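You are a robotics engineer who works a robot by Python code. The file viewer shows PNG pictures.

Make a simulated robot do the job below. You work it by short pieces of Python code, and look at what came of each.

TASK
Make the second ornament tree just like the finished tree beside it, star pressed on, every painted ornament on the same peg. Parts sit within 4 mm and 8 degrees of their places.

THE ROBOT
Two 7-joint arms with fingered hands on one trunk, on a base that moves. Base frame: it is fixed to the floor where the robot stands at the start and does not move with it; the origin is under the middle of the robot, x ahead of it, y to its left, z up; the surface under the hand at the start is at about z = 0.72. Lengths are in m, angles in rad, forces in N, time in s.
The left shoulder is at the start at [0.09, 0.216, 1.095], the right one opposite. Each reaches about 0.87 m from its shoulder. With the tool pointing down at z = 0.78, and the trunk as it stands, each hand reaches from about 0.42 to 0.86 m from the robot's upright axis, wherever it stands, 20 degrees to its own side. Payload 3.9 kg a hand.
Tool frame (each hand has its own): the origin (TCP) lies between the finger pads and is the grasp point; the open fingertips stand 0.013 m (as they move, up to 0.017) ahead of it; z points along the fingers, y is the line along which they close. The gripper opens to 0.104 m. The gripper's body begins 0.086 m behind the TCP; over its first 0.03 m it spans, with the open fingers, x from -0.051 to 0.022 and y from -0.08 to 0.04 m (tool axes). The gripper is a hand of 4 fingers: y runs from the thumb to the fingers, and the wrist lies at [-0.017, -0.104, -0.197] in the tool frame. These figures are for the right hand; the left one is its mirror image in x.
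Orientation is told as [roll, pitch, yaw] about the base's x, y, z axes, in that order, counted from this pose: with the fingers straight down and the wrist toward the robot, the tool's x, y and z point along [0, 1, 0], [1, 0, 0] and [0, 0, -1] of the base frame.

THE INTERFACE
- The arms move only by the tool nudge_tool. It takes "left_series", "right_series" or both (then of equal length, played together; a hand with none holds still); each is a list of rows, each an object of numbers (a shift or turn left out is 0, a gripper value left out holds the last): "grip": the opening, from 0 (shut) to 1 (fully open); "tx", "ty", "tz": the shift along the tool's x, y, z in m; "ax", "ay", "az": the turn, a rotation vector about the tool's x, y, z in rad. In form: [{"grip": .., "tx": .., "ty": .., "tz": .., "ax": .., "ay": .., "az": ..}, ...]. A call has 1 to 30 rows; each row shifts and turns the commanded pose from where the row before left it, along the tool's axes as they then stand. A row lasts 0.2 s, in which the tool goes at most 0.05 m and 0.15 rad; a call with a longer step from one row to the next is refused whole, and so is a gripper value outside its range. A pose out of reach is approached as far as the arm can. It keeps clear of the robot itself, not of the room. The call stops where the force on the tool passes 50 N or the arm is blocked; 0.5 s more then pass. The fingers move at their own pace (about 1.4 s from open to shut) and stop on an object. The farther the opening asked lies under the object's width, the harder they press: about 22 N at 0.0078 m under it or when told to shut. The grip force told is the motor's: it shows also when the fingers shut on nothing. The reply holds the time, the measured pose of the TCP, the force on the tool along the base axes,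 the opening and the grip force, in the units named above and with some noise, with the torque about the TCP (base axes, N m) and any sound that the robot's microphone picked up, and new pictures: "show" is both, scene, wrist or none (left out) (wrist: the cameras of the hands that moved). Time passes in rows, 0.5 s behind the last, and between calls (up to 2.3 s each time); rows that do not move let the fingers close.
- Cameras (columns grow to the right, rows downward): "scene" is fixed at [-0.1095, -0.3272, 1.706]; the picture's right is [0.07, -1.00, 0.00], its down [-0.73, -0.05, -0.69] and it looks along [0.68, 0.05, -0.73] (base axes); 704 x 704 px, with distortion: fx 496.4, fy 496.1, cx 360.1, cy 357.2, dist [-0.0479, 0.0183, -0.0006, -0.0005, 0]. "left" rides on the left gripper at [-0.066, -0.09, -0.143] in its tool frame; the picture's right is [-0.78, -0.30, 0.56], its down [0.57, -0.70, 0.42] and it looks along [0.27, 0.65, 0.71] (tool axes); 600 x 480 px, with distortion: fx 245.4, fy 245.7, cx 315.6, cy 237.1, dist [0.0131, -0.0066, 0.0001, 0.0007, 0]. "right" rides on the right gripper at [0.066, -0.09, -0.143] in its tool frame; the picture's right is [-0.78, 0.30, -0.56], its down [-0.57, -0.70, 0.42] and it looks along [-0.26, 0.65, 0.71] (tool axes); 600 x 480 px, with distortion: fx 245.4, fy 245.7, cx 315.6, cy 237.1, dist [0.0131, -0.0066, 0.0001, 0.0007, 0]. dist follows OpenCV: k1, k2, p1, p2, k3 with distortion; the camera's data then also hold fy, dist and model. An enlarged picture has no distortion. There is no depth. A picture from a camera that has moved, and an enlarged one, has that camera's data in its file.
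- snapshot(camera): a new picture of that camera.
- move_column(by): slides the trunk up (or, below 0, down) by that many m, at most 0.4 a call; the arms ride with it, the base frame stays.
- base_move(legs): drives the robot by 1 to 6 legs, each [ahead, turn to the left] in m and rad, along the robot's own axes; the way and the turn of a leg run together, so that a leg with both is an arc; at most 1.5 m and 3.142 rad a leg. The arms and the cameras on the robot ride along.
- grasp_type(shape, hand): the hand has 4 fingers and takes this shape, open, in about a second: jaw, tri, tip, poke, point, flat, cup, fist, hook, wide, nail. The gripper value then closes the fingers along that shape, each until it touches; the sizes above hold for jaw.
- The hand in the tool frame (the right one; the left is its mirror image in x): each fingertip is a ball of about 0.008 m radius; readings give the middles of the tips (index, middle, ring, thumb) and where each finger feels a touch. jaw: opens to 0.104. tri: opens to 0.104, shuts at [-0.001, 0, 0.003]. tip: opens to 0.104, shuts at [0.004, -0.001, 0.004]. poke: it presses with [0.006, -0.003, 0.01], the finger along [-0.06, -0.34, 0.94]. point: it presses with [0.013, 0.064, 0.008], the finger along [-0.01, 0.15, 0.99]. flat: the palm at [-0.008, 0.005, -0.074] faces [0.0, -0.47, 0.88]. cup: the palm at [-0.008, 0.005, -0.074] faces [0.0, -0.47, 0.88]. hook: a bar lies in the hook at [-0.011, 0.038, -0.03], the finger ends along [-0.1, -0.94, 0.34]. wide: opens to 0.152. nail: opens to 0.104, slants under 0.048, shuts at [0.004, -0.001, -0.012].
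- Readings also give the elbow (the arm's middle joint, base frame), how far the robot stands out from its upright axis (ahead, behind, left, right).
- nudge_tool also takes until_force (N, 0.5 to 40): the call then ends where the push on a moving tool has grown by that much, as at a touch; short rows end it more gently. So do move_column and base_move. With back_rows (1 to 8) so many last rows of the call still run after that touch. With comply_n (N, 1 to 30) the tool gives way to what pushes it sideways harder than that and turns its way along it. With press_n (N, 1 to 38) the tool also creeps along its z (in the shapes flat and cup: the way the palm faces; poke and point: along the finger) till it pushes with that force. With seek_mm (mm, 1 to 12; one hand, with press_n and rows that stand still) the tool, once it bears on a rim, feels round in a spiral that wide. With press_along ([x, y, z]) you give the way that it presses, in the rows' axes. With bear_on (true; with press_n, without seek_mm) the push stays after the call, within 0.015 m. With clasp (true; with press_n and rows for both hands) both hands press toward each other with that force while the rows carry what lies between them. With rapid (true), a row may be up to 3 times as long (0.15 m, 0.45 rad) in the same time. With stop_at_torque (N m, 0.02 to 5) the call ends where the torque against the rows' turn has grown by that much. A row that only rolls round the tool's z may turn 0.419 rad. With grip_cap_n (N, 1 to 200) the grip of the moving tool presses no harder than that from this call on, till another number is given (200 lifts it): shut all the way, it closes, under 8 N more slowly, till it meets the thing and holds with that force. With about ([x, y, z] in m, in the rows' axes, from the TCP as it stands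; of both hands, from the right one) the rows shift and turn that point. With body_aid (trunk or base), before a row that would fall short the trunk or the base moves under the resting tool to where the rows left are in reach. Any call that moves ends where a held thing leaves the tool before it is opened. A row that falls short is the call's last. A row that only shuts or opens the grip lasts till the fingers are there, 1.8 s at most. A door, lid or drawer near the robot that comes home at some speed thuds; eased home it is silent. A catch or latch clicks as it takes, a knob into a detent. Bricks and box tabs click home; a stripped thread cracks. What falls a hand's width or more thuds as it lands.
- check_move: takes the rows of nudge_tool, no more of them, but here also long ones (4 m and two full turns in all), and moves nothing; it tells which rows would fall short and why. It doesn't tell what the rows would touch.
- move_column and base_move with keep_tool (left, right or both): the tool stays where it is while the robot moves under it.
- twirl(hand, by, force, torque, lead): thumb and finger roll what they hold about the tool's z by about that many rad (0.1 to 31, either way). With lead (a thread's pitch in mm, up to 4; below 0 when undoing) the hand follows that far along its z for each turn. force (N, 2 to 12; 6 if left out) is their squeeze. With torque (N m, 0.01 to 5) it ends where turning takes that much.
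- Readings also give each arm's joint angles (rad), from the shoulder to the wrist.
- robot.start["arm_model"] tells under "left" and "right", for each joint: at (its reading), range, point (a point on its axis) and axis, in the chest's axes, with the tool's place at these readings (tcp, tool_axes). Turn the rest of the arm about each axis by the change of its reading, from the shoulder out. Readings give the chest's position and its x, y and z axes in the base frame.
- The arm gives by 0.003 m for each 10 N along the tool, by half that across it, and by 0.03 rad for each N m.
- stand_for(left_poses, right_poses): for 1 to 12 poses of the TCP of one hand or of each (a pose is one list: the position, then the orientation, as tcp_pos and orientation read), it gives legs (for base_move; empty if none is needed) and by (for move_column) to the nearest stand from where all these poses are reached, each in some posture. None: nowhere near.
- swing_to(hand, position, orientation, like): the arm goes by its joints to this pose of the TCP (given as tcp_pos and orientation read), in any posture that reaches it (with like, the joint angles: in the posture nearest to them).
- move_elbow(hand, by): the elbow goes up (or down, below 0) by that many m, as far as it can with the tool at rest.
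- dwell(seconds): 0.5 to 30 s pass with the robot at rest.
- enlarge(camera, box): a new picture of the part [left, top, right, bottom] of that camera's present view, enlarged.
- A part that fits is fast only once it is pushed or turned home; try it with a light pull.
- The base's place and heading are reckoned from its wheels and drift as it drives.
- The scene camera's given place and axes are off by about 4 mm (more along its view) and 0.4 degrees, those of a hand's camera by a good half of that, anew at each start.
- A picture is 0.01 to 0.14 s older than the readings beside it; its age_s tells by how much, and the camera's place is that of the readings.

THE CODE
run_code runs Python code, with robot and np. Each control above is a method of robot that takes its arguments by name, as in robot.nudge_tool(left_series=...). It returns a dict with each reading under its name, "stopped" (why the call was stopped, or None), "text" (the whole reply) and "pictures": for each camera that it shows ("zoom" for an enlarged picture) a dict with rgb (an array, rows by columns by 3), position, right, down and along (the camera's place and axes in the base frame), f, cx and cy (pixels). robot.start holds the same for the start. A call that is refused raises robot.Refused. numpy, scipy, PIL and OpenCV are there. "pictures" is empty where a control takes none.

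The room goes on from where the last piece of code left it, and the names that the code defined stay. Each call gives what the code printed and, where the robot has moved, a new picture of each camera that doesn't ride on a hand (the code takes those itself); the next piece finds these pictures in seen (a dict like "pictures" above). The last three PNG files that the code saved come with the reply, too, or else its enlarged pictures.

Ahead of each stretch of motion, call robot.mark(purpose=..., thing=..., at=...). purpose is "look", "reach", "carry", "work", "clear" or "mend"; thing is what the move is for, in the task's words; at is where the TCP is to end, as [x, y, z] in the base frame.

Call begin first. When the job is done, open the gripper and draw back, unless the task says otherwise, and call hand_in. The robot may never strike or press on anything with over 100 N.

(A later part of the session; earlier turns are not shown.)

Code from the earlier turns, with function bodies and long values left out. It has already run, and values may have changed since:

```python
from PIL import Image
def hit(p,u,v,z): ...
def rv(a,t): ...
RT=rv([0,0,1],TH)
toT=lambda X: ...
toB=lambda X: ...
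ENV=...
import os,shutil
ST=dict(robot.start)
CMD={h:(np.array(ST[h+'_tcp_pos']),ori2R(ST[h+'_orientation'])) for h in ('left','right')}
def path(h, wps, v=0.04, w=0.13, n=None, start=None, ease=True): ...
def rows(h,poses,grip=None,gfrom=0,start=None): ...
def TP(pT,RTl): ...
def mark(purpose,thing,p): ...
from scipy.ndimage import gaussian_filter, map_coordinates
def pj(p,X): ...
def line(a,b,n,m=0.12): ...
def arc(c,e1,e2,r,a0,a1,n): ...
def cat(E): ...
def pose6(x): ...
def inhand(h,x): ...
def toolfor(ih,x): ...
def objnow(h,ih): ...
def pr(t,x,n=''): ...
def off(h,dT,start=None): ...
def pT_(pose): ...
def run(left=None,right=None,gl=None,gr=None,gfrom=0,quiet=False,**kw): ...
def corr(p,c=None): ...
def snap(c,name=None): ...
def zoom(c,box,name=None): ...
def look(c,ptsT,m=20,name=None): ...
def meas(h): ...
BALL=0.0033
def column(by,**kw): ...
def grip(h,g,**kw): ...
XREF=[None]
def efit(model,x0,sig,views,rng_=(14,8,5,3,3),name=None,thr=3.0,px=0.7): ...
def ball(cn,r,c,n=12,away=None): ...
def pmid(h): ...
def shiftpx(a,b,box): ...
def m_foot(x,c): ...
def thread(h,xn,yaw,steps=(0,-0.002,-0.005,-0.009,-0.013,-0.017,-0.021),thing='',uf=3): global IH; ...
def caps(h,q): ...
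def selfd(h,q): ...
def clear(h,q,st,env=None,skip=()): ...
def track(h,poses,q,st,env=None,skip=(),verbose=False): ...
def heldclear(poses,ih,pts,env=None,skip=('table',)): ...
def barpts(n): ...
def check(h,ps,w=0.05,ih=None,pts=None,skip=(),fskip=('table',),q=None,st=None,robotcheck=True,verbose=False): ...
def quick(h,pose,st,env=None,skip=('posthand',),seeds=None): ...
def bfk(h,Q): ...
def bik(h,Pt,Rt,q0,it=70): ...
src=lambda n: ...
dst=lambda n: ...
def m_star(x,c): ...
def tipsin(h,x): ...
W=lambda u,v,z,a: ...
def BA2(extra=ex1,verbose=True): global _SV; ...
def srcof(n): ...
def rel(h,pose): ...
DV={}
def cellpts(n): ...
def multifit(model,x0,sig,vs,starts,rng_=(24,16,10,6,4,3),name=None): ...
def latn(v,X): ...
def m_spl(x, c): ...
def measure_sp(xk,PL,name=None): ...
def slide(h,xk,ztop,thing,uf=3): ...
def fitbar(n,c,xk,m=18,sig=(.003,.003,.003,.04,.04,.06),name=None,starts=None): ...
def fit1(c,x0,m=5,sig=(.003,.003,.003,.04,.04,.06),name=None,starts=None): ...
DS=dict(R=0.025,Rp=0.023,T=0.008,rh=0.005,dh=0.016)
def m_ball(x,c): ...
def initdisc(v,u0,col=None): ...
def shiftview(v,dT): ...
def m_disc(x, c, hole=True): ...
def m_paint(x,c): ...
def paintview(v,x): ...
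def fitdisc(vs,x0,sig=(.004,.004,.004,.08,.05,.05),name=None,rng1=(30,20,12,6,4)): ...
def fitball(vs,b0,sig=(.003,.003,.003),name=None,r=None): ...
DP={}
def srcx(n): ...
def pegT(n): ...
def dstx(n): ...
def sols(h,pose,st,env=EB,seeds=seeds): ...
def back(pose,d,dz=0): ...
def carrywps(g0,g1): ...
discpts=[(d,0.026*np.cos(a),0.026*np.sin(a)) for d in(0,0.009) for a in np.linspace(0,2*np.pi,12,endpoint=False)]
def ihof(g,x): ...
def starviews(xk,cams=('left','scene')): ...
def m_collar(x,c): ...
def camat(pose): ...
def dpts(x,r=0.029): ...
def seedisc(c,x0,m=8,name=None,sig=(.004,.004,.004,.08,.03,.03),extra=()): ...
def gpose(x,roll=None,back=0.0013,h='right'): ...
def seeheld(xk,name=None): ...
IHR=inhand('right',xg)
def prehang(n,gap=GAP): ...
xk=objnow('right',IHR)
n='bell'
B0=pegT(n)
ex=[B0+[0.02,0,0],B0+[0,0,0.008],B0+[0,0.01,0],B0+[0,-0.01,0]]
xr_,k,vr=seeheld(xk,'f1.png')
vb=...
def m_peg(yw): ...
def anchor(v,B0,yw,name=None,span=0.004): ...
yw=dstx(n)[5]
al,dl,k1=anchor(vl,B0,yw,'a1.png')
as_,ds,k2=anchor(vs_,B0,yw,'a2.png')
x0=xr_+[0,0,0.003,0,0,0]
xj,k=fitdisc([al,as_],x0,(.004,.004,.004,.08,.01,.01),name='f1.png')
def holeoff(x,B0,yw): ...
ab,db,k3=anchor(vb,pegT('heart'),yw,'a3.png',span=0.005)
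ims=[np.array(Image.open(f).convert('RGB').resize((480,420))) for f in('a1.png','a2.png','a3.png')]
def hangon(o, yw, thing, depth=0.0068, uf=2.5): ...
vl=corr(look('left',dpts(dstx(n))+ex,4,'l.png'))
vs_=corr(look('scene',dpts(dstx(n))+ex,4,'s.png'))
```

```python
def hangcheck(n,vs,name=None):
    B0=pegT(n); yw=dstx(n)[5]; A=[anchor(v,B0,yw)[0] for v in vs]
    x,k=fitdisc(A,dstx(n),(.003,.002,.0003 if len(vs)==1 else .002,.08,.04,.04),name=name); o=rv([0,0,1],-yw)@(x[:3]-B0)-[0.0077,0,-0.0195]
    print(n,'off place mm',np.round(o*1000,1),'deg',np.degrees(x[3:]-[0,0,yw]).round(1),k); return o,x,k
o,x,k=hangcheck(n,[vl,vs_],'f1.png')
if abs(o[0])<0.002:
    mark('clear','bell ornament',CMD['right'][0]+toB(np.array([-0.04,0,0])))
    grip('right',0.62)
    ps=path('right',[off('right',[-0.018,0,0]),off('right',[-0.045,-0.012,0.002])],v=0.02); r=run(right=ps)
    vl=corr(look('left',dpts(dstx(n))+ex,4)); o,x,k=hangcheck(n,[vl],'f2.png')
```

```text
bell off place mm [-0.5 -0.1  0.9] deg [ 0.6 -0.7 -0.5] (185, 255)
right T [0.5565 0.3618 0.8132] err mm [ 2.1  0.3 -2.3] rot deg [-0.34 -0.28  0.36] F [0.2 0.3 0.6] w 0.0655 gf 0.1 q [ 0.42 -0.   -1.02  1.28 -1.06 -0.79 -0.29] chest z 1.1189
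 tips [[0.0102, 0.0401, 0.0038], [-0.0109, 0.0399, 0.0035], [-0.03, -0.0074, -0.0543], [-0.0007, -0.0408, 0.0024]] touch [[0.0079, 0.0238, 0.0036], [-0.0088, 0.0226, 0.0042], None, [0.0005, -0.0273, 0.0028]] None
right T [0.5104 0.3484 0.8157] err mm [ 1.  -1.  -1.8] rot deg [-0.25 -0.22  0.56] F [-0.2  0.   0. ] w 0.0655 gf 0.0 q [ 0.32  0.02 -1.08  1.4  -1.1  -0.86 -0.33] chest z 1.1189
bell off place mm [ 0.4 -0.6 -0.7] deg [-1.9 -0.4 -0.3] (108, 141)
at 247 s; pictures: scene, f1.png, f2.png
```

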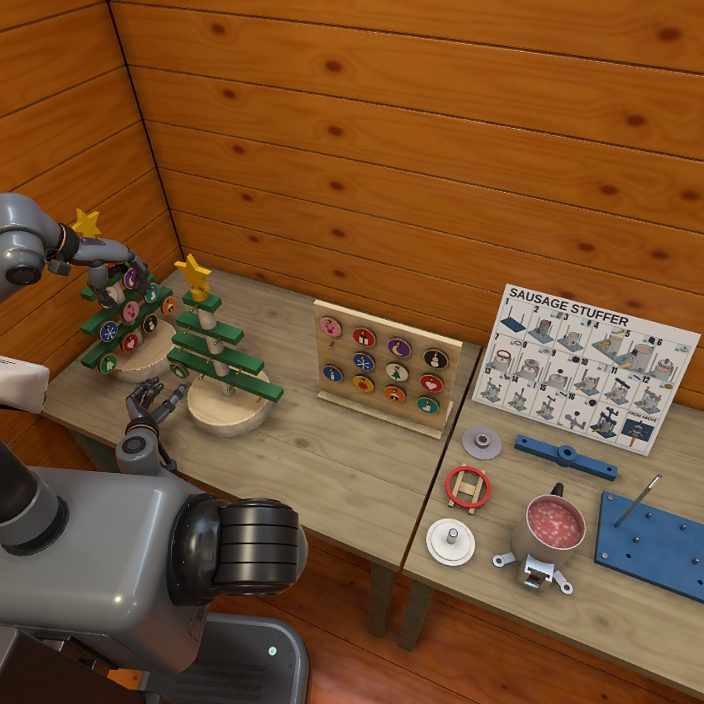

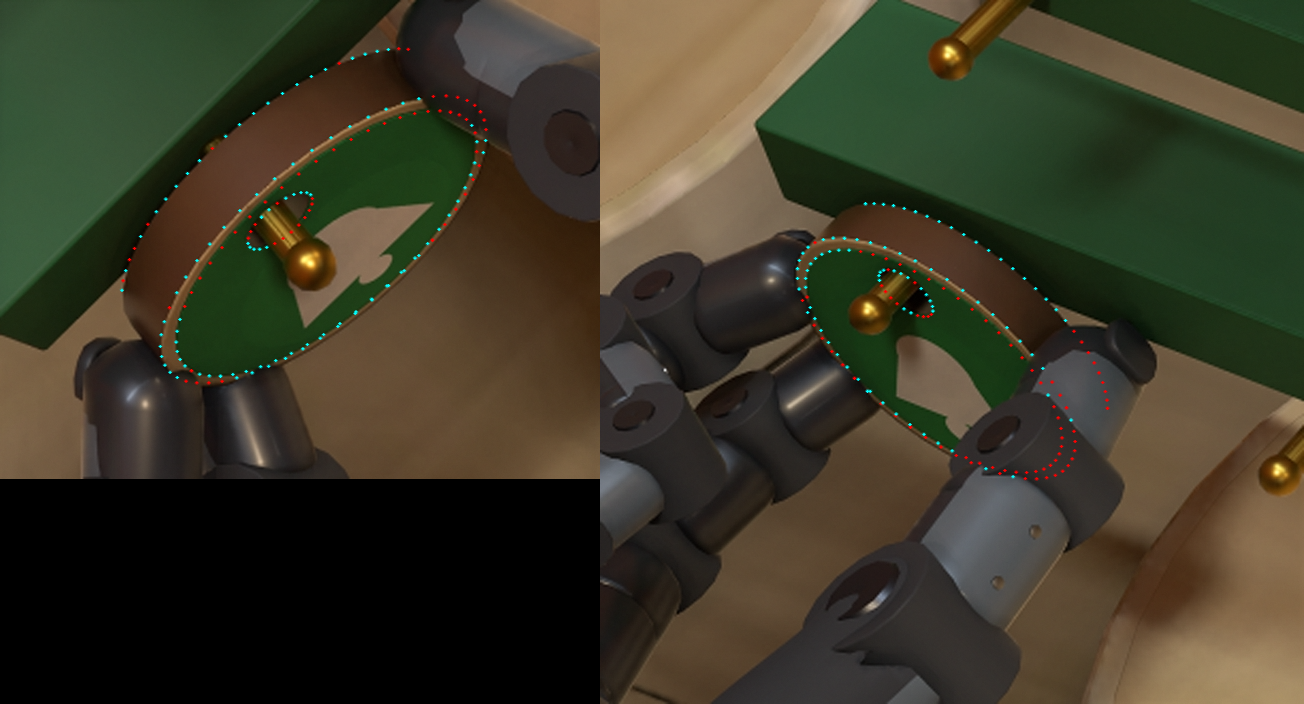

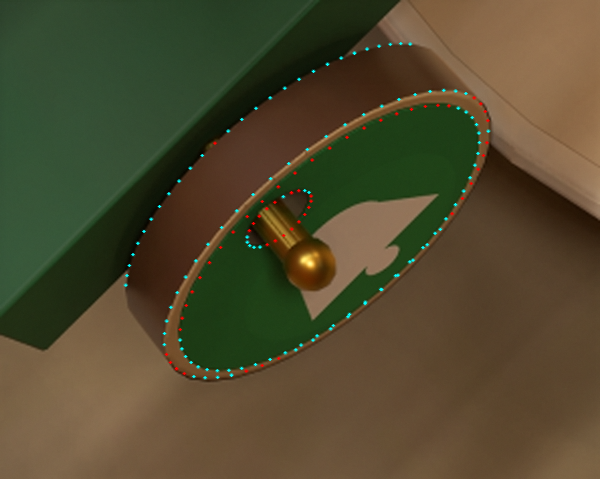

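```python
def m_disc(x,c,hole=True):
    p,R=pose6(x); e1,e2,e3=R.T; Ro,Rp,T,rh,dh,o=x[6:12] if len(x)>6 else [DS[k] for k in('R','Rp','T','rh','dh','o')]
    pr_,Rr_=pose6(x if XREF[0] is None else XREF[0]); cl=Rr_.T@(c-pr_); E=[arc(p+o*e1,e2,e3,Ro,0,2*np.pi,56),arc(p,e2,e3,Rp,0,2*np.pi,56)]
    a=np.arctan2(cl[2],cl[1]); rho=np.hypot(cl[1],cl[2])
    if rho>1.6*DS['R']:
        th=np.arccos(DS['R']/rho)*0.8; E.append(arc(p+(T+o)*e1,e2,e3,Ro,a-th,a+th,28))
    if hole: E.append(arc(p+dh*e3,e2,e3,rh,0,2*np.pi,24))
    return cat(E)
DS['o']=0.0006
v1=anchor(vl,pegT('bell'),yw)[0]
xx,sd,k=efit(m_disc,[*x,0.026,0.024,0.008,0.005,0.0165,0.0003],[.002,.002,.0003,.05,.03,.03,1e-5,.0003,.0005,.0003,.0005,.0005],[v1],rng_=(4,3,3)); print(xx[6:]*1000,k)
v1=corr(DV['flake'][0]); xx2,sd,k=efit(m_disc,[*(DP['flake']+[0.0015,-0.0015,0,0,0,0]),0.026,0.024,0.008,0.005,0.0165,0.0003],[.002,.002,.002,.05,.03,.03,1e-5,.0003,.0005,.0003,.0005,.0005],[v1],rng_=(4,3,3)); print(xx2[6:]*1000,k)
OFFB=np.array([-0.0043,-0.0028,-0.0023])
def fetchpath(n):
    g0=off('right',OFFB,gpose(srcx(n))); pre=back(g0,0.032); a=toT(CMD['right'][0]); b=toT(pre[0]); R=pT_(pre)[1]; w=[]
    zf=lambda v:a[2]+(b[2]-a[2])*np.clip((a[1]-v)/(a[1]-b[1]+1e-6),0,1)
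    if a[1]>0.19: w.append(TP([0.503,0.15,zf(0.15)],R))
    vv=min(0.035,a[1]-0.06); w.append(TP([0.53,vv,zf(vv)],R))
    if b[1]<-0.1: w.append(TP([0.60,b[1]*0.6,zf(b[1]*0.75)],R))
    w+=[off('right',[-0.018,0.004,0],pre),pre]; return w,g0
mark('reach','heart ornament',gpose(srcx('heart'))[0]); column(0.083)
w,g0=fetchpath('heart'); ps=path('right',w,v=0.045); c=check('right',ps,w=0.065,verbose=4)
```

```text
[26.0034 24.0851  7.9931  4.8984 16.4124  0.2148] (139, 154)
[26.0001 23.9597  8.0565  4.9585 16.6331  0.5244] (153, 161)
    0 [0.508 0.329 0.901]  [ 0.38  0.14 -1.18  1.51 -1.   -0.96 -0.29] (0.09, 'palm', 'bar3')
    4 [0.503 0.161 0.901]  [ 0.12  0.68 -1.13  2.02 -1.06 -0.86 -0.21] (0.095, 'palm', 'bar3')
    8 [ 0.542 -0.001  0.9  ]  [-0.12  1.26 -0.85  2.15 -1.31 -0.66  0.39] (0.101, 'palm', 'bar4')
    12 [ 0.608 -0.154  0.9  ]  [-0.2   1.7  -0.72  1.93 -1.72 -0.72  1.28] (0.12, 'cam', 'table')
right 16 rows arm (0.079, 'palm', 'discs', 15) margin 0.36 ik True end [-0.14  1.73 -0.73  1.72 -1.94 -0.73  1.62] | fingers (0.013, 'idx', 'discs', 15) | held (9,) | every row is in reach
at 249 s; pictures: scene
```

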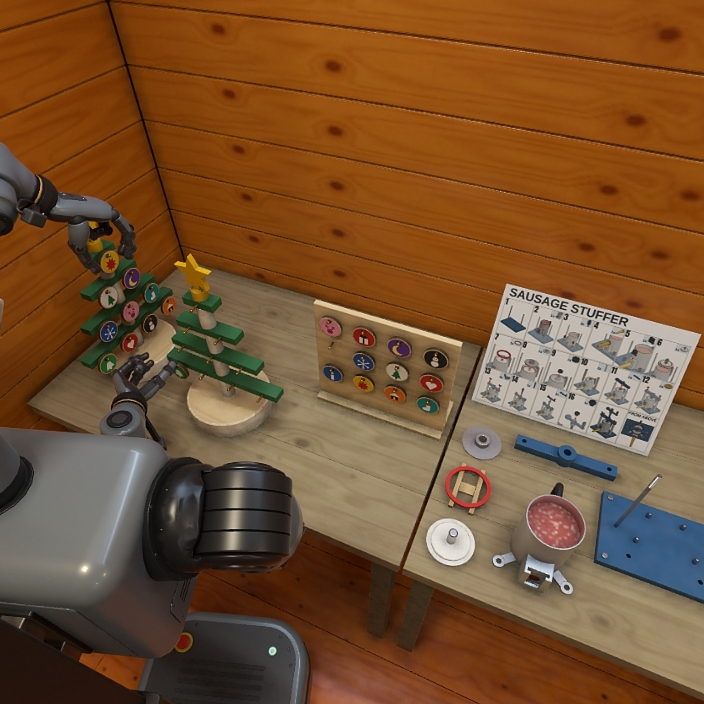

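```python
DS.update(o=0.00035,T=0.0081)
ps_=corr(snap('scene')); pl_=corr(snap('left'))
for nm,uv,z_ in (('ring',(468,486),0.76),('white',(451,541),0.735),('grey',(482,442),0.73),('cyl top',(555,520),0.86),('cyl foot',(545,560),0.7225),('bracket',(500,560),0.73)):
    print(nm,toT(hit(ps_,*uv,z_)).round(3))
zoom('scene',[410,410,610,610],'s.png')
ENV['parts']=([0.38,-0.47,0.7],[0.72,-0.315,0.775]); ENV['cyl']=([0.38,-0.62,0.7],[0.58,-0.44,0.90])
c=check('right',ps,w=0.065)
if c[1] and c[0]>0.008:
    r=run(right=ps+[ps[-1]],gr=0.64)
    n='heart'; xd,k,v=seedisc('right',srcx(n)+[-0.001,-0.002,-0.004,0,0,0],name='f1.png'); print(n,np.round((xd[:3]-srcx(n)[:3])*1000,1),np.degrees(xd[3:]).round(1),k)
```

```text
ring [ 0.576 -0.353  0.76 ]
white [ 0.458 -0.354  0.735]
grey [ 0.718 -0.353  0.73 ]
cyl top [ 0.511 -0.515  0.86 ]
cyl foot [ 0.5   -0.537  0.722]
bracket [ 0.461 -0.454  0.73 ]
right 16 rows arm (0.057, 'wrist', 'cyl', 14) margin 0.36 ik True end [-0.14  1.73 -0.73  1.72 -1.94 -0.73  1.62] | fingers (0.013, 'idx', 'discs', 15) | held (9,) | every row is in reach
right T [ 0.6578 -0.2182  0.9015] err mm [2.8 1.5 1.1] rot deg [ 0.03 -0.03  0.12] F [-0.4  0.1 -0.3] w 0.0675 gf 0.1 q [-0.25  1.67 -0.56  1.7  -2.02 -0.67  1.66] chest z 1.2044
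heart [-1.5 -1.4 -3.9] [0.1 0.  0.3] (126, 139)
at 253 s; pictures: scene, s.png, f1.png
```

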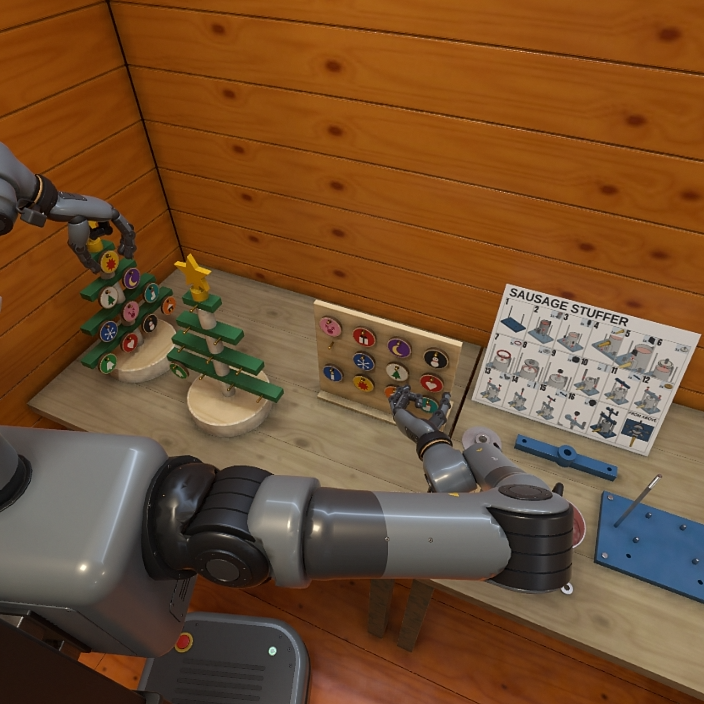

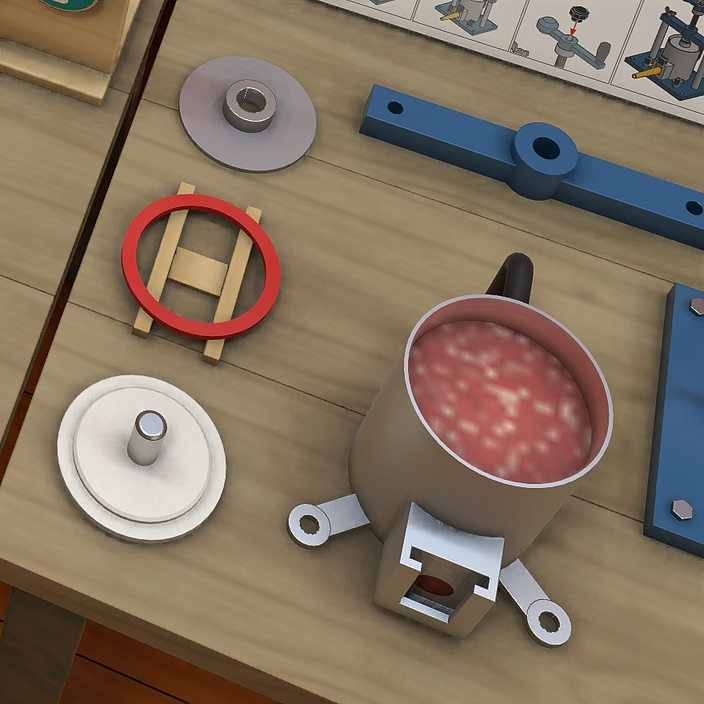

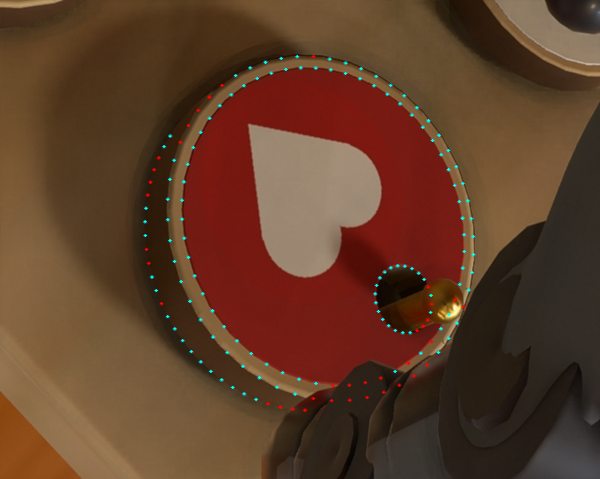

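```python
def grab(n,xd):
    xa=np.array([*xd[:3],0,np.clip(xd[4],-.004,.004),np.clip(xd[5],-.002,.008)]); gc=rel('right',gpose(xa,RL.get(n))); print('offset',np.round((toT(gc[0])-toT(gpose(srcx(n),RL.get(n))[0]))*1000,1))
    ps=path('right',[back(gc,0.015),gc],v=0.011); ps+=[ps[-1]]
    mark('reach',n+' ornament',gc[0]); r=run(right=ps,gr=0.60,grip_cap_n=7)
    x1,k,v=seeheld(xa,'f1.png'); tp=tipsin('right',x1); pr('disc',x1,k); print(np.round(tp[[0,1,3]]*1000,1)); return x1,tp
def close(n,x1):
    pm0=meas('right'); ih0=inhand('right',x1)
    r=grip('right',0.0,grip_cap_n=7)
    xk=objnow('right',ih0); xg,k,v=seeheld(xk,'f2.png'); tp=tipsin('right',xg); pr('held',xg,k); print(np.round(tp[[0,1,3]]*1000,1),'moved',np.round((xg[:3]-xk[:3])*1000,1)); return xg,xg[:3]-xk[:3]
RL={}
x1,tp=grab(n,xd)
d_=tp[[0,1,3],0].mean(); cen=(tp[0]+tp[1])/4+tp[3]/2; print(d_,cen)
if 0.001<d_<0.0036 and np.hypot(cen[1],cen[2])<0.003: xg,mv=close(n,x1)
```

```text
offset [-4.3 -3.  -5. ]
right T [ 0.6891 -0.2205  0.898 ] err mm [ 2.2 -0.6  0.3] rot deg [ 0.11 -0.18  0.09] F [-0.5  0.  -0.3] w 0.0624 gf 0.1 q [-0.13  1.61 -0.59  1.61 -2.14 -0.61  1.77] chest z 1.2044
disc [ 0.691  -0.2199  0.8983] [ 0.   -0.32  0.38] [] (79, 80)
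[[  0.2  34.2 -21.9]
 [  1.5  40.   -2.3]
 [  2.8 -38.3  11.3]]
0.0014912486597791492 [ 0.0018 -0.0006 -0.0004]
right T [ 0.6892 -0.2205  0.8979] err mm [ 2.2 -0.6  0.1] rot deg [ 0.12 -0.16  0.08] F [ 0.2 -0.2 -0.1] w 0.0444 gf 6.8 q [-0.13  1.61 -0.59  1.61 -2.14 -0.61  1.77] chest z 1.2044
 tips [[0.0092, 0.0292, 0.0041], [-0.0113, 0.0299, 0.0036], [-0.0294, -0.0067, -0.059], [-0.0007, -0.0326, 0.0032]] touch [[0.0081, 0.0246, 0.0054], [-0.0093, 0.0234, 0.0054], None, [-0.0013, -0.026, 0.0033]] None
held [ 0.693  -0.2199  0.8989] [ 0.01 -1.14  0.85] [] (61, 64)
[[ -0.5  24.7 -18.4]
 [ -0.6  31.3   1. ]
 [ -0.  -31.5   9. ]] moved [1.9 0.1 0.8]
at 256 s; pictures: scene, f1.png, f2.png
```

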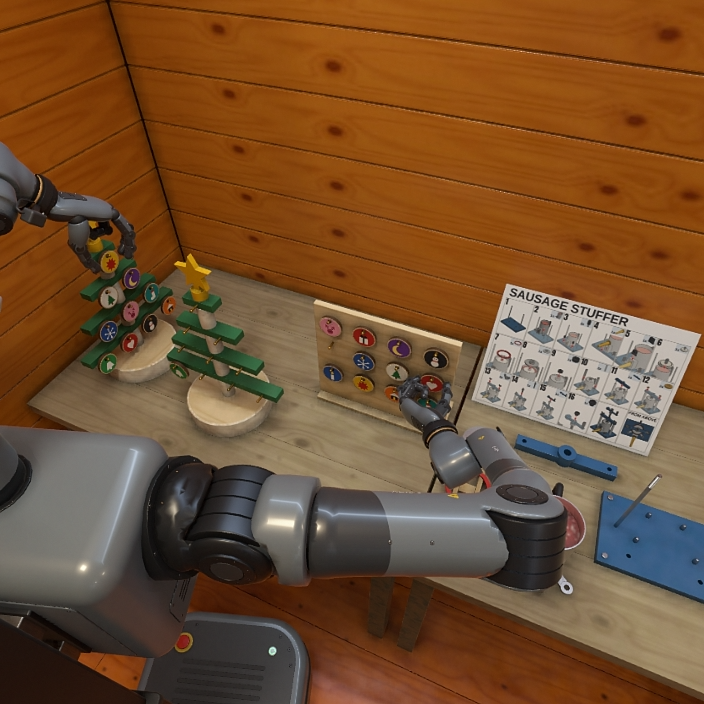

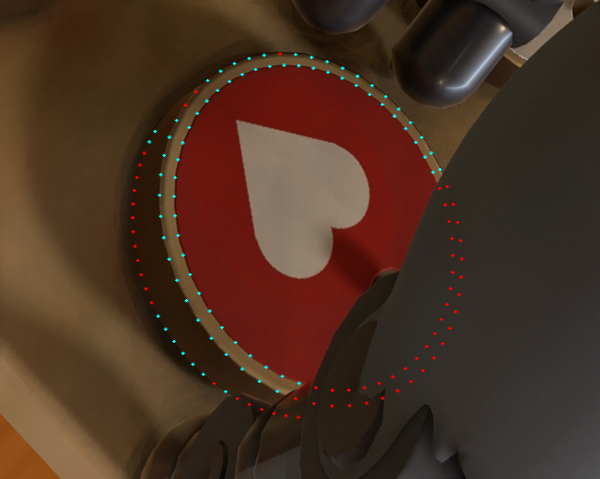

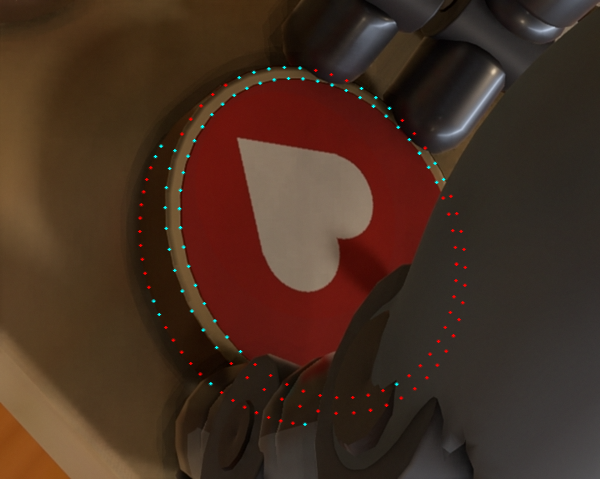

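```python
for i in range(2):
    for j in range(3): snap('right')
    xg2,k,v=seeheld(xg,'f2.png'); pr('held',xg2,k)
look('left',dpts(srcx(n),0.05),4,'l.png'); look('scene',dpts(srcx(n),0.05),4,'s.png')
```

```text
held [ 0.6929 -0.2199  0.8989] [ 0.01 -1.13  0.82] [] (64, 67)
held [ 0.6914 -0.221   0.8988] [ 0.01 -1.24  0.1 ] [] (69, 71)
at 256 s; pictures: f2.png, l.png, s.png
```

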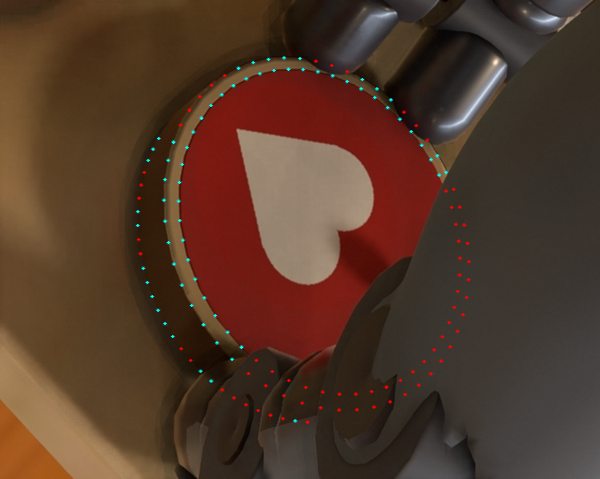

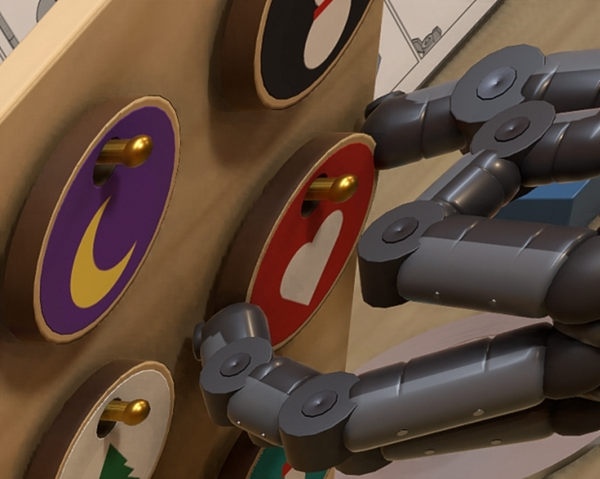

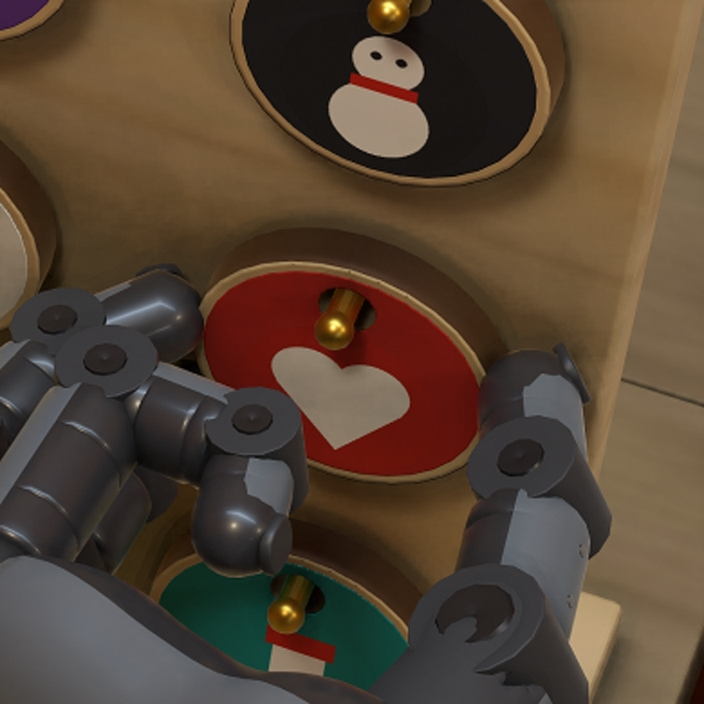

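```python
OFFT=np.array([0.5544,0.3614,0.8156])-toT(toolfor(IHR,dstx('bell')+[-0.0005,-0.0001,0.0009,0,0,0])[0]); print('OFFT',OFFT)
def seeheld(xk,name=None,sg=0.0006):
    v=corr(look('right',dpts(xk),8)); s=(sg,.004,.004,1e-5,.02,.02)
    x1,sd,k1=efit(m_paint,xk,(sg/3,.004,.004,1e-5,.01,.01),[paintview(v,xk)],rng_=(20,12,6,4))
    best=None
    for x0 in (x1,np.array(xk,float)):
        x0=x0.copy(); x0[0]=xk[0] if abs(x0[0]-xk[0])<0.0005 else x0[0]
        x_,sd,k=efit(lambda x,c:m_disc(x,c,False),x0,s,[v],rng_=(6,5,4,3,3),name=None)
        if best is None or k[0]>best[1][0]: best=(x_,k)
    if name: efit(lambda x,c:m_disc(x,c,False),best[0],[1e-5]*6,[v],rng_=(3,),name=name)
    return best[0],best[1],v
def carry(n,xg,lift,gap=0.009,go=True):
    global IHR
    IHR=inhand('right',xg); s=off('right',lift); a=toT(s[0]); R0_=pT_(s)[1]
    t1=off('right',OFFT,toolfor(IHR,prehang(n,gap))); b=toT(t1[0]); R1=pT_(t1)[1]
    first=[off('right',np.array(lift)*0.6+[-0.0007,0,0]),off('right',[-0.003,0,0],s),off('right',[-0.010,0,0],s),off('right',[-0.021,0,0],s),off('right',[-0.035,0,0],s)]
    zf=lambda v:a[2]+(b[2]-a[2])*np.clip((v-a[1])/(b[1]-0.03-a[1]),0,1); w=[]
    if a[1]<-0.1: w.append(TP([0.60,a[1]*0.62,zf(a[1]*0.62)],R0_))
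    elif a[1]>-0.03: w.append(TP([0.60,a[1],a[2]],R0_))
    vv=min(0.04,b[1]-0.085); w.append(TP([0.525,vv,zf(vv)],R1))
    if b[1]>0.19: vv=max(0.13,b[1]-0.1); w.append(TP([0.503,vv,zf(vv)],R1))
    w+=[TP([b[0]-0.014,b[1]-0.012,b[2]],R1),t1]
    ps=first+path('right',w,start=first[-1],v=0.042); ps+=[ps[-1]]
    c=check('right',ps,w=0.05,ih=IHR,pts=discpts,fskip=('table','discs','board'))
    if go and c[1] and c[0]>-0.002:
        mark('carry',n+' ornament',toolfor(IHR,dstx(n))[0]); r=run(right=ps); return True
    return False
def aim(n,scene=True):
    B0=pegT(n); yw=dstx(n)[5]; xk=objnow('right',IHR); xr_,k,vr=seeheld(xk,'f3.png',sg=0.001); pr('in hand',xr_,k); print(np.round(tipsin('right',xr_)[[0,1,3],0]*1000,1),ST['right_width'])
    ex=[B0+[0.02,0,0],B0+[0,0,0.008],B0+[0,0.01,0],B0+[0,-0.01,0]]; x0=xr_+np.r_[RSH,0,0,0]
    vl=corr(look('left',dpts(x0)+ex,4)); al,dl,k1=anchor(vl,B0,yw,'a1.png'); V=[al]; print('left',dl,k1)
    if scene:
        vs_=corr(look('scene',dpts(x0)+ex,4,'s.png')); as_,ds,k2=anchor(vs_,B0,yw,'a2.png',span=0.0025); print('scene',ds,k2)
        if k2[0]>=20: V.append(as_)
    xj,k=fitdisc(V,x0,(.003,.003,.003 if len(V)>1 else .0003,.08,.01,.01),name='f1.png'); pr('joint',xj,k)
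    o=holeoff(xj,B0,yw); print('hole-ball',np.round(o*1000,1),'right-only',np.round(holeoff(x0,B0,yw)*1000,1),'views',len(V)); return o,xj,xr_,V
RSH=np.array([-0.0012,0.0035,0.0052])
xg=(xg+xg2)/2
ENV['o_bell']=([0.555,0.336,0.79],[0.568,0.39,0.844])
if carry(n,xg,[0,0.0002,0.0026]): o,xj,xr_,V=aim(n)
```

```text
OFFT [-0.0023 -0.0026 -0.0015]
right 21 rows arm (0.04, 'cam', 'table', 18) margin 0.5 ik True end [ 0.23  0.2  -1.1   1.38 -1.26 -0.77 -0.04] | fingers (0.007, 'th', 'bar4', 19) | held (0.009, 'bar4', 20) | every row is in reach
right T [0.5245 0.2797 0.8156] err mm [ 2.4 -2.6 -1.9] rot deg [-0.32 -0.11  0.44] F [-0.  -0.5 -0.4] w 0.044 gf 7.0 q [ 0.1   0.12 -0.94  1.37 -1.41 -0.62 -0.11] chest z 1.2013
in hand [0.5275 0.2788 0.8157] [-0.32 -0.04 -1.03] [] (75, 86)
[0.  0.7 1. ] 0.044
left [-0.0021 -0.     -0.0007] (26, 30)
scene [-0.0003 -0.0005 -0.0005] (19, 30)
joint [0.5275 0.2806 0.8197] [-2.52 -0.05 -1.71] [] (94, 144)
hole-ball [-16.6  -3.4  -0.2] right-only [-17.8  -2.3   1. ] views 1
at 260 s; pictures: scene, s.png, a2.png, f1.png
```

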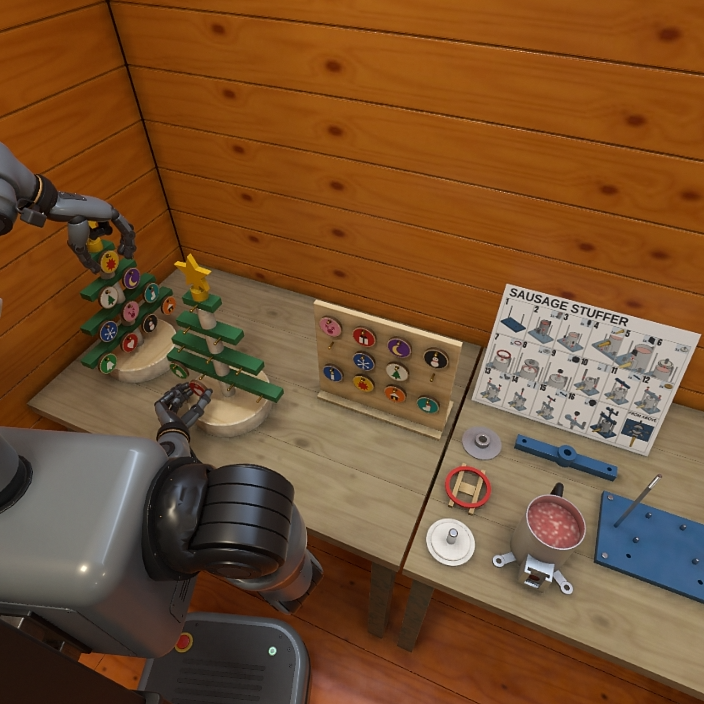

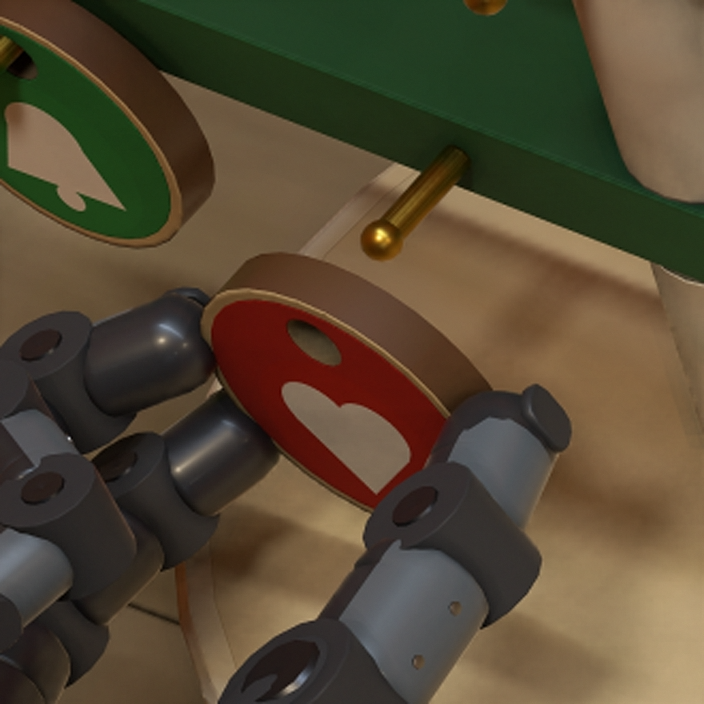

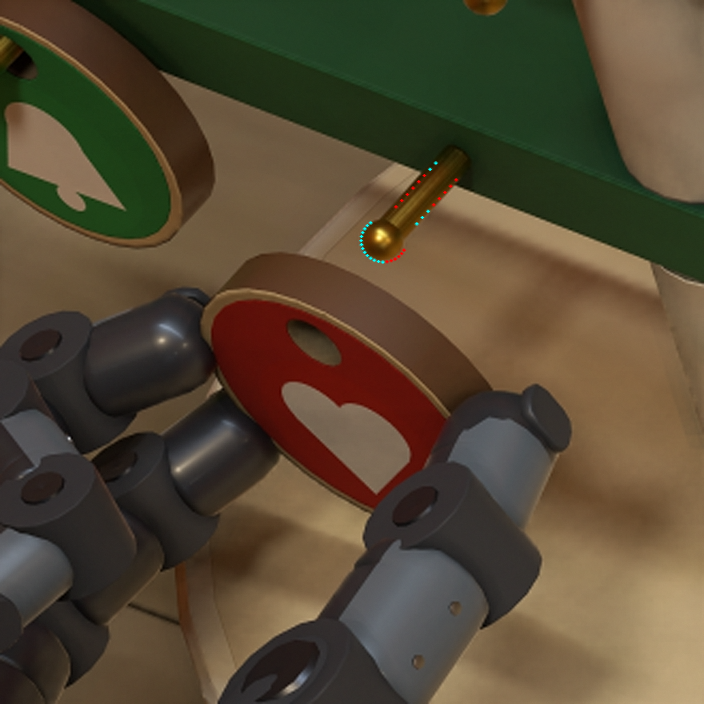

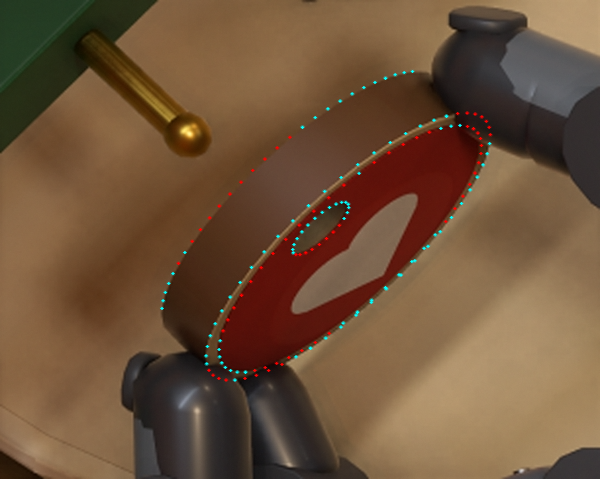

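```python
def m_peg(yw):
    def f(x,c):
        B=toB(np.array(x[:3])); e1=RT@np.array([np.cos(yw),np.sin(yw),0]); d=(c-B)/np.linalg.norm(c-B); s=np.cross(e1,d); s/=np.linalg.norm(s)
        return cat([ball(B,0.00325,c,20,-e1)]+[line(B+0.004*e1+sg*0.0022*s,B+0.017*e1+sg*0.0022*s,8) for sg in(1,-1)])
    return f
def aim(n,scene=True,thr=16):
    B0=pegT(n); yw=dstx(n)[5]; xk=objnow('right',IHR); xr_,k,vr=seeheld(xk,None,sg=0.001); pr('in hand',xr_,k); print(np.round(tipsin('right',xr_)[[0,1,3],0]*1000,1),ST['right_width'])
    ex=[B0+[0.02,0,0],B0+[0,0,0.008],B0+[0,0.01,0],B0+[0,-0.01,0]]; x0=xr_+np.r_[RSH,0,0,0]
    vl=corr(look('left',dpts(x0)+ex,4)); al,dl,k1=anchor(vl,B0,yw,'a1.png'); V=[al]; print('left',dl,k1); A=['a1.png']
    if scene:
        vs_=corr(look('scene',dpts(x0)+ex,4)); as_,ds,k2=anchor(vs_,B0,yw,'a2.png',span=0.0025); print('scene',ds,k2); A.append('a2.png')
        if k2[0]>=thr: V.append(as_)
    Image.fromarray(np.concatenate([np.array(Image.open(f).convert('RGB').resize((420,380))) for f in A],1)).save('f2.png')
    for f in A: os.remove(f)
    xj,k=fitdisc(V,x0,(.003,.003,.003 if len(V)>1 else .0002,.08,.01,.01),name='f1.png'); pr('joint',xj,k)
    o=holeoff(xj,B0,yw); print('hole-ball',np.round(o*1000,1),'right-only',np.round(holeoff(x0,B0,yw)*1000,1),'views',len(V)); return o,xj,xr_,V
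import os
o,xj,xr_,V=aim(n)
```

```text
in hand [0.5275 0.2788 0.8157] [-0.32 -0.06 -1.05] [] (78, 85)
[0.1 0.7 1.1] 0.044
left [-0.0021  0.0003 -0.0007] (24, 36)
scene [-0.0003 -0.0006 -0.0007] (31, 36)
joint [0.5276 0.2809 0.8194] [-2.59 -0.1  -1.81] [] (197, 271)
hole-ball [-16.5  -3.1  -0.6] right-only [-17.8  -2.4   1. ] views 2
at 260 s; pictures: f2.png, f1.png
```

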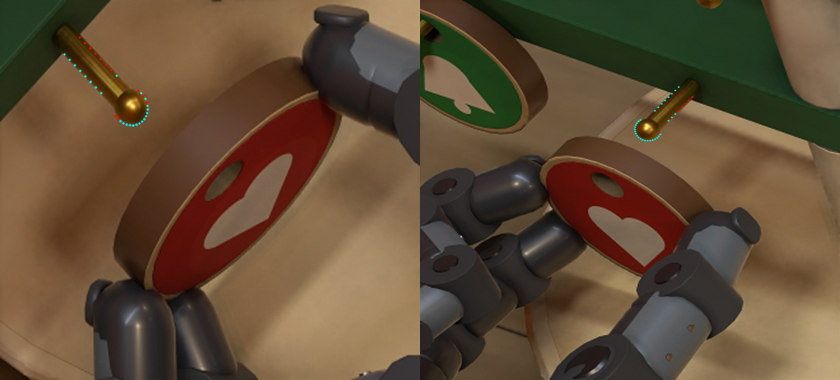

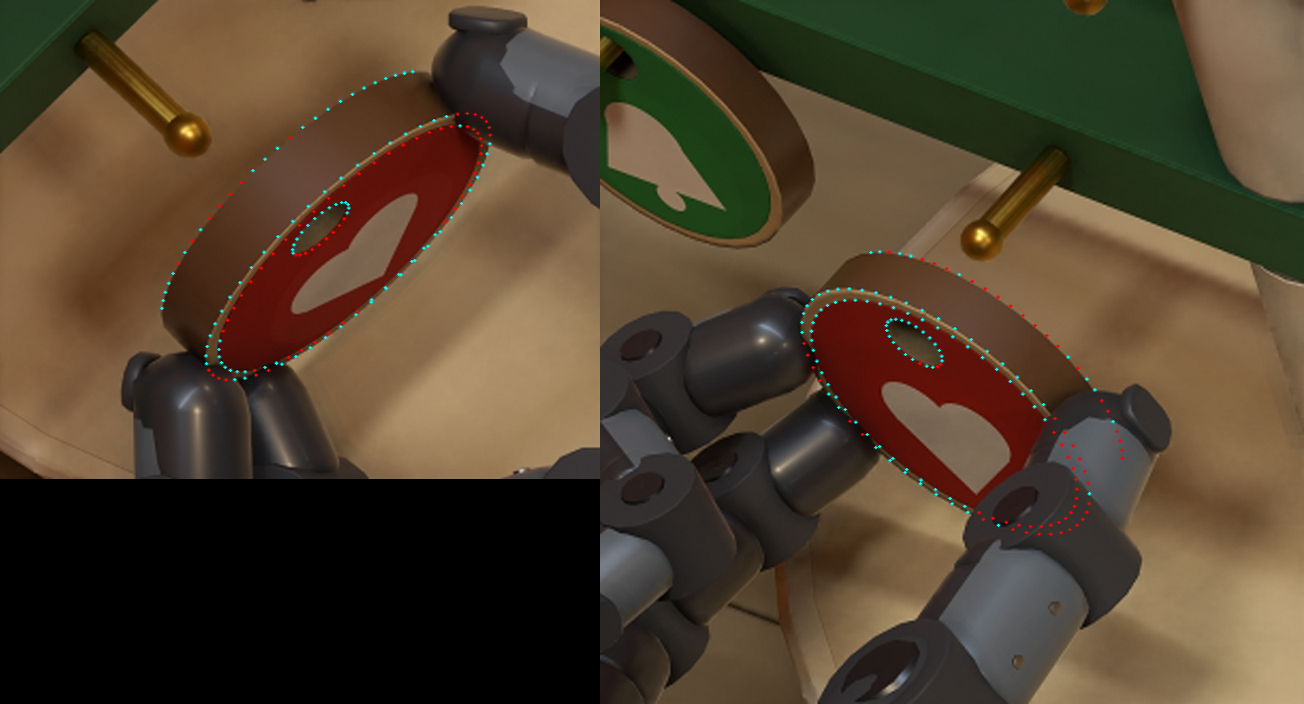

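```python
def finish(n,o,depth=0.0072,cams=('left','scene')):
    yw=dstx(n)[5]; r=hangon(np.array(o),yw,n+' ornament',depth); B0=pegT(n)
    ex=[B0+[0.02,0,0],B0+[0,0,0.008],B0+[0,0.01,0],B0+[0,-0.01,0]]
    vs=[corr(look(c,dpts(dstx(n))+ex,4)) for c in cams]; o2,x,k=hangcheck(n,vs,'f1.png')
    global OFFT
    new=toT(CMD['right'][0])-toT(toolfor(IHR,x)[0]); print('OFFT now',np.round(new*1000,1)); OFFT=(OFFT+new)/2
    return o2,r
def release(n):
    mark('clear',n+' ornament',CMD['right'][0]+toB(np.array([-0.04,0,0]))); grip('right',0.62)
    x=dstx(n); ENV['o_'+n]=([0.555,x[1]-0.026,x[2]-0.026],[0.568,x[1]+0.026,x[2]+0.026])
o2,r=finish(n,[-0.0167,-0.003,-0.0003])
if not r['stopped'] and abs(o2[0])<0.002 and abs(o2[2])<0.002: release(n)
```

```text
right T [0.5517 0.2832 0.8129] err mm [ 1.2 -1.5 -2.3] rot deg [-0.3  -0.15  0.37] F [-0.4 -1.4  2.3] w 0.0436 gf 7.0 q [ 0.16  0.11 -0.9   1.31 -1.4  -0.59 -0.08] chest z 1.2013
heart off place mm [-0.6  0.6  1.1] deg [-3.2 -0.1 -0.8] (220, 265)
OFFT now [-2.1 -0.1 -1.9]
right T [0.5515 0.2835 0.8124] err mm [ 1.1 -1.2 -2.8] rot deg [-0.33 -0.11  0.38] F [ 0.  -0.1 -0.9] w 0.0665 gf 0.1 q [ 0.16  0.11 -0.9   1.31 -1.39 -0.59 -0.08] chest z 1.2013
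 tips [[0.0101, 0.04, 0.0043], [-0.0113, 0.04, 0.0041], [-0.0294, -0.0065, -0.055], [0.0001, -0.0419, 0.0029]] touch [[0.008, 0.0228, 0.0048], [-0.0093, 0.0238, 0.0048], None, [-0.0011, -0.0277, 0.0032]] None
at 264 s; pictures: scene, f1.png
```

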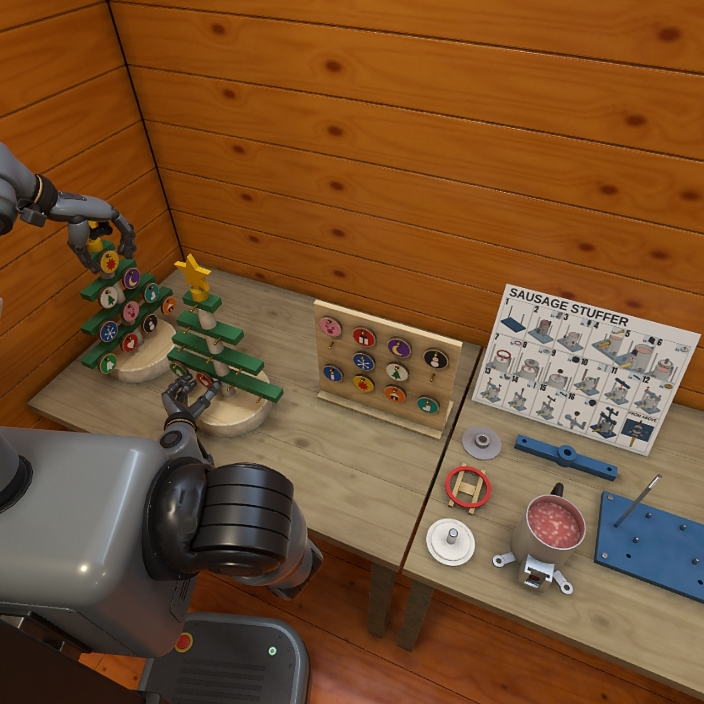

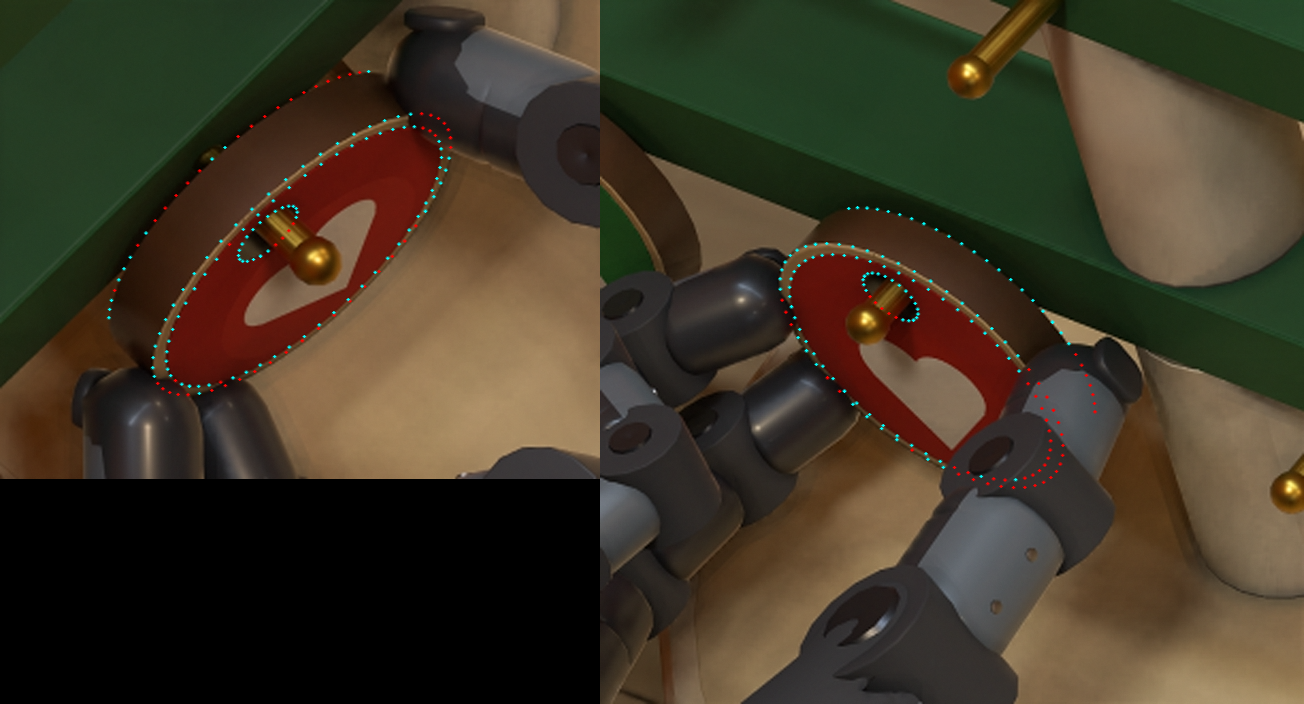

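```python
def hangon(o,yw,thing,depth=0.0068,uf=2.5):
    Rz=rv([0,0,1],yw); du=depth+0.0044-o[0]; n_=int(np.ceil(du/0.0048)); L=[]
    for i in range(1,n_+1): L.append(Rz@np.array([du*i/n_,-o[1],-o[2]]))
    L.append(Rz@np.array([du,-o[1],-o[2]-0.0018]))
    ps=[off('right',d) for d in L]; mark('carry',thing,ps[-1][0]); return run(right=ps,until_force=uf)
def fetch(n,go=True,verbose=False):
    g0=off('right',OFFB,gpose(srcx(n),RL.get(n))); pre=back(g0,0.030); a=toT(CMD['right'][0]); b=toT(pre[0]); R=pT_(pre)[1]; Ra=pT_(CMD['right'])[1]
    zf=lambda v:a[2]+(b[2]-a[2])*np.clip((a[1]-0.02-v)/(a[1]-0.02-b[1]-0.02),0,1)
    w=[off('right',[-0.022,0,0.001]),off('right',[-0.042,-0.018,0.003])]
    if a[1]>0.24: w.append(TP([0.503,0.15,zf(0.15)],Ra))
    vv=min(0.04,a[1]-0.09); w.append(TP([0.528,vv,zf(vv)],Ra if b[1]<-0.1 else R))
    if b[1]<-0.1: w.append(TP([0.60,b[1]*0.65,zf(b[1]*0.65)],R))
    w+=[off('right',[-0.018,0.004,0],pre),pre]
    ps=path('right',w,v=0.042); ps+=[ps[-1]]
    c=check('right',ps[2:],w=0.065,verbose=verbose,robotcheck=False); c2=robot.check_move(right_series=rows('right',ps+[g0]))['text'].split('\n')[0]; print(c2)
    if go and c[1] and c[0]>0.006 and c2.startswith('every'):
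        mark('reach',n+' ornament',g0[0]); r=run(right=ps,gr=0.64)
        if r['stopped']: return None
        xd,k,v=seedisc('right',srcx(n)+[-0.0013,-0.002,-0.004,0,0,0],name='f1.png'); print(n,np.round((xd[:3]-srcx(n)[:3])*1000,1),np.degrees(xd[3:]).round(1),k); return xd
OFFB=np.array([-0.0043,-0.003,-0.004])
last=n; n='snowman'; xd=fetch(n)
vl=corr(look('left',dpts(dstx(last))+[pegT(last)+[0.02,0,0]],4)); hangcheck(last,[vl],'f2.png')
```

```text
right 15 rows arm (0.056, 'cam', 'table', 0) margin 0.11 ik True end [-0.89  1.52  0.38  1.88 -2.46 -0.38  2.06] | fingers (0.011, 'idx', 'discs', 13) | held (9,) | every (unchecked)
every row is in reach
right T [ 0.6589 -0.2192  0.9732] err mm [ 1.9  0.7 -0.7] rot deg [-0.23  0.03  0.18] F [-0.6  0.1 -0.6] w 0.0685 gf 0.0 q [-1.    1.66  0.38  1.83 -2.18 -0.5   1.87] chest z 1.1982
snowman [-1.2 -0.9 -4.7] [-0.3 -0.   0.3] (124, 133)
heart off place mm [ 2.   0.9 -0.8] deg [ 3.8 -2.  -4.6] (112, 156)
at 268 s; pictures: scene, f1.png, f2.png
```

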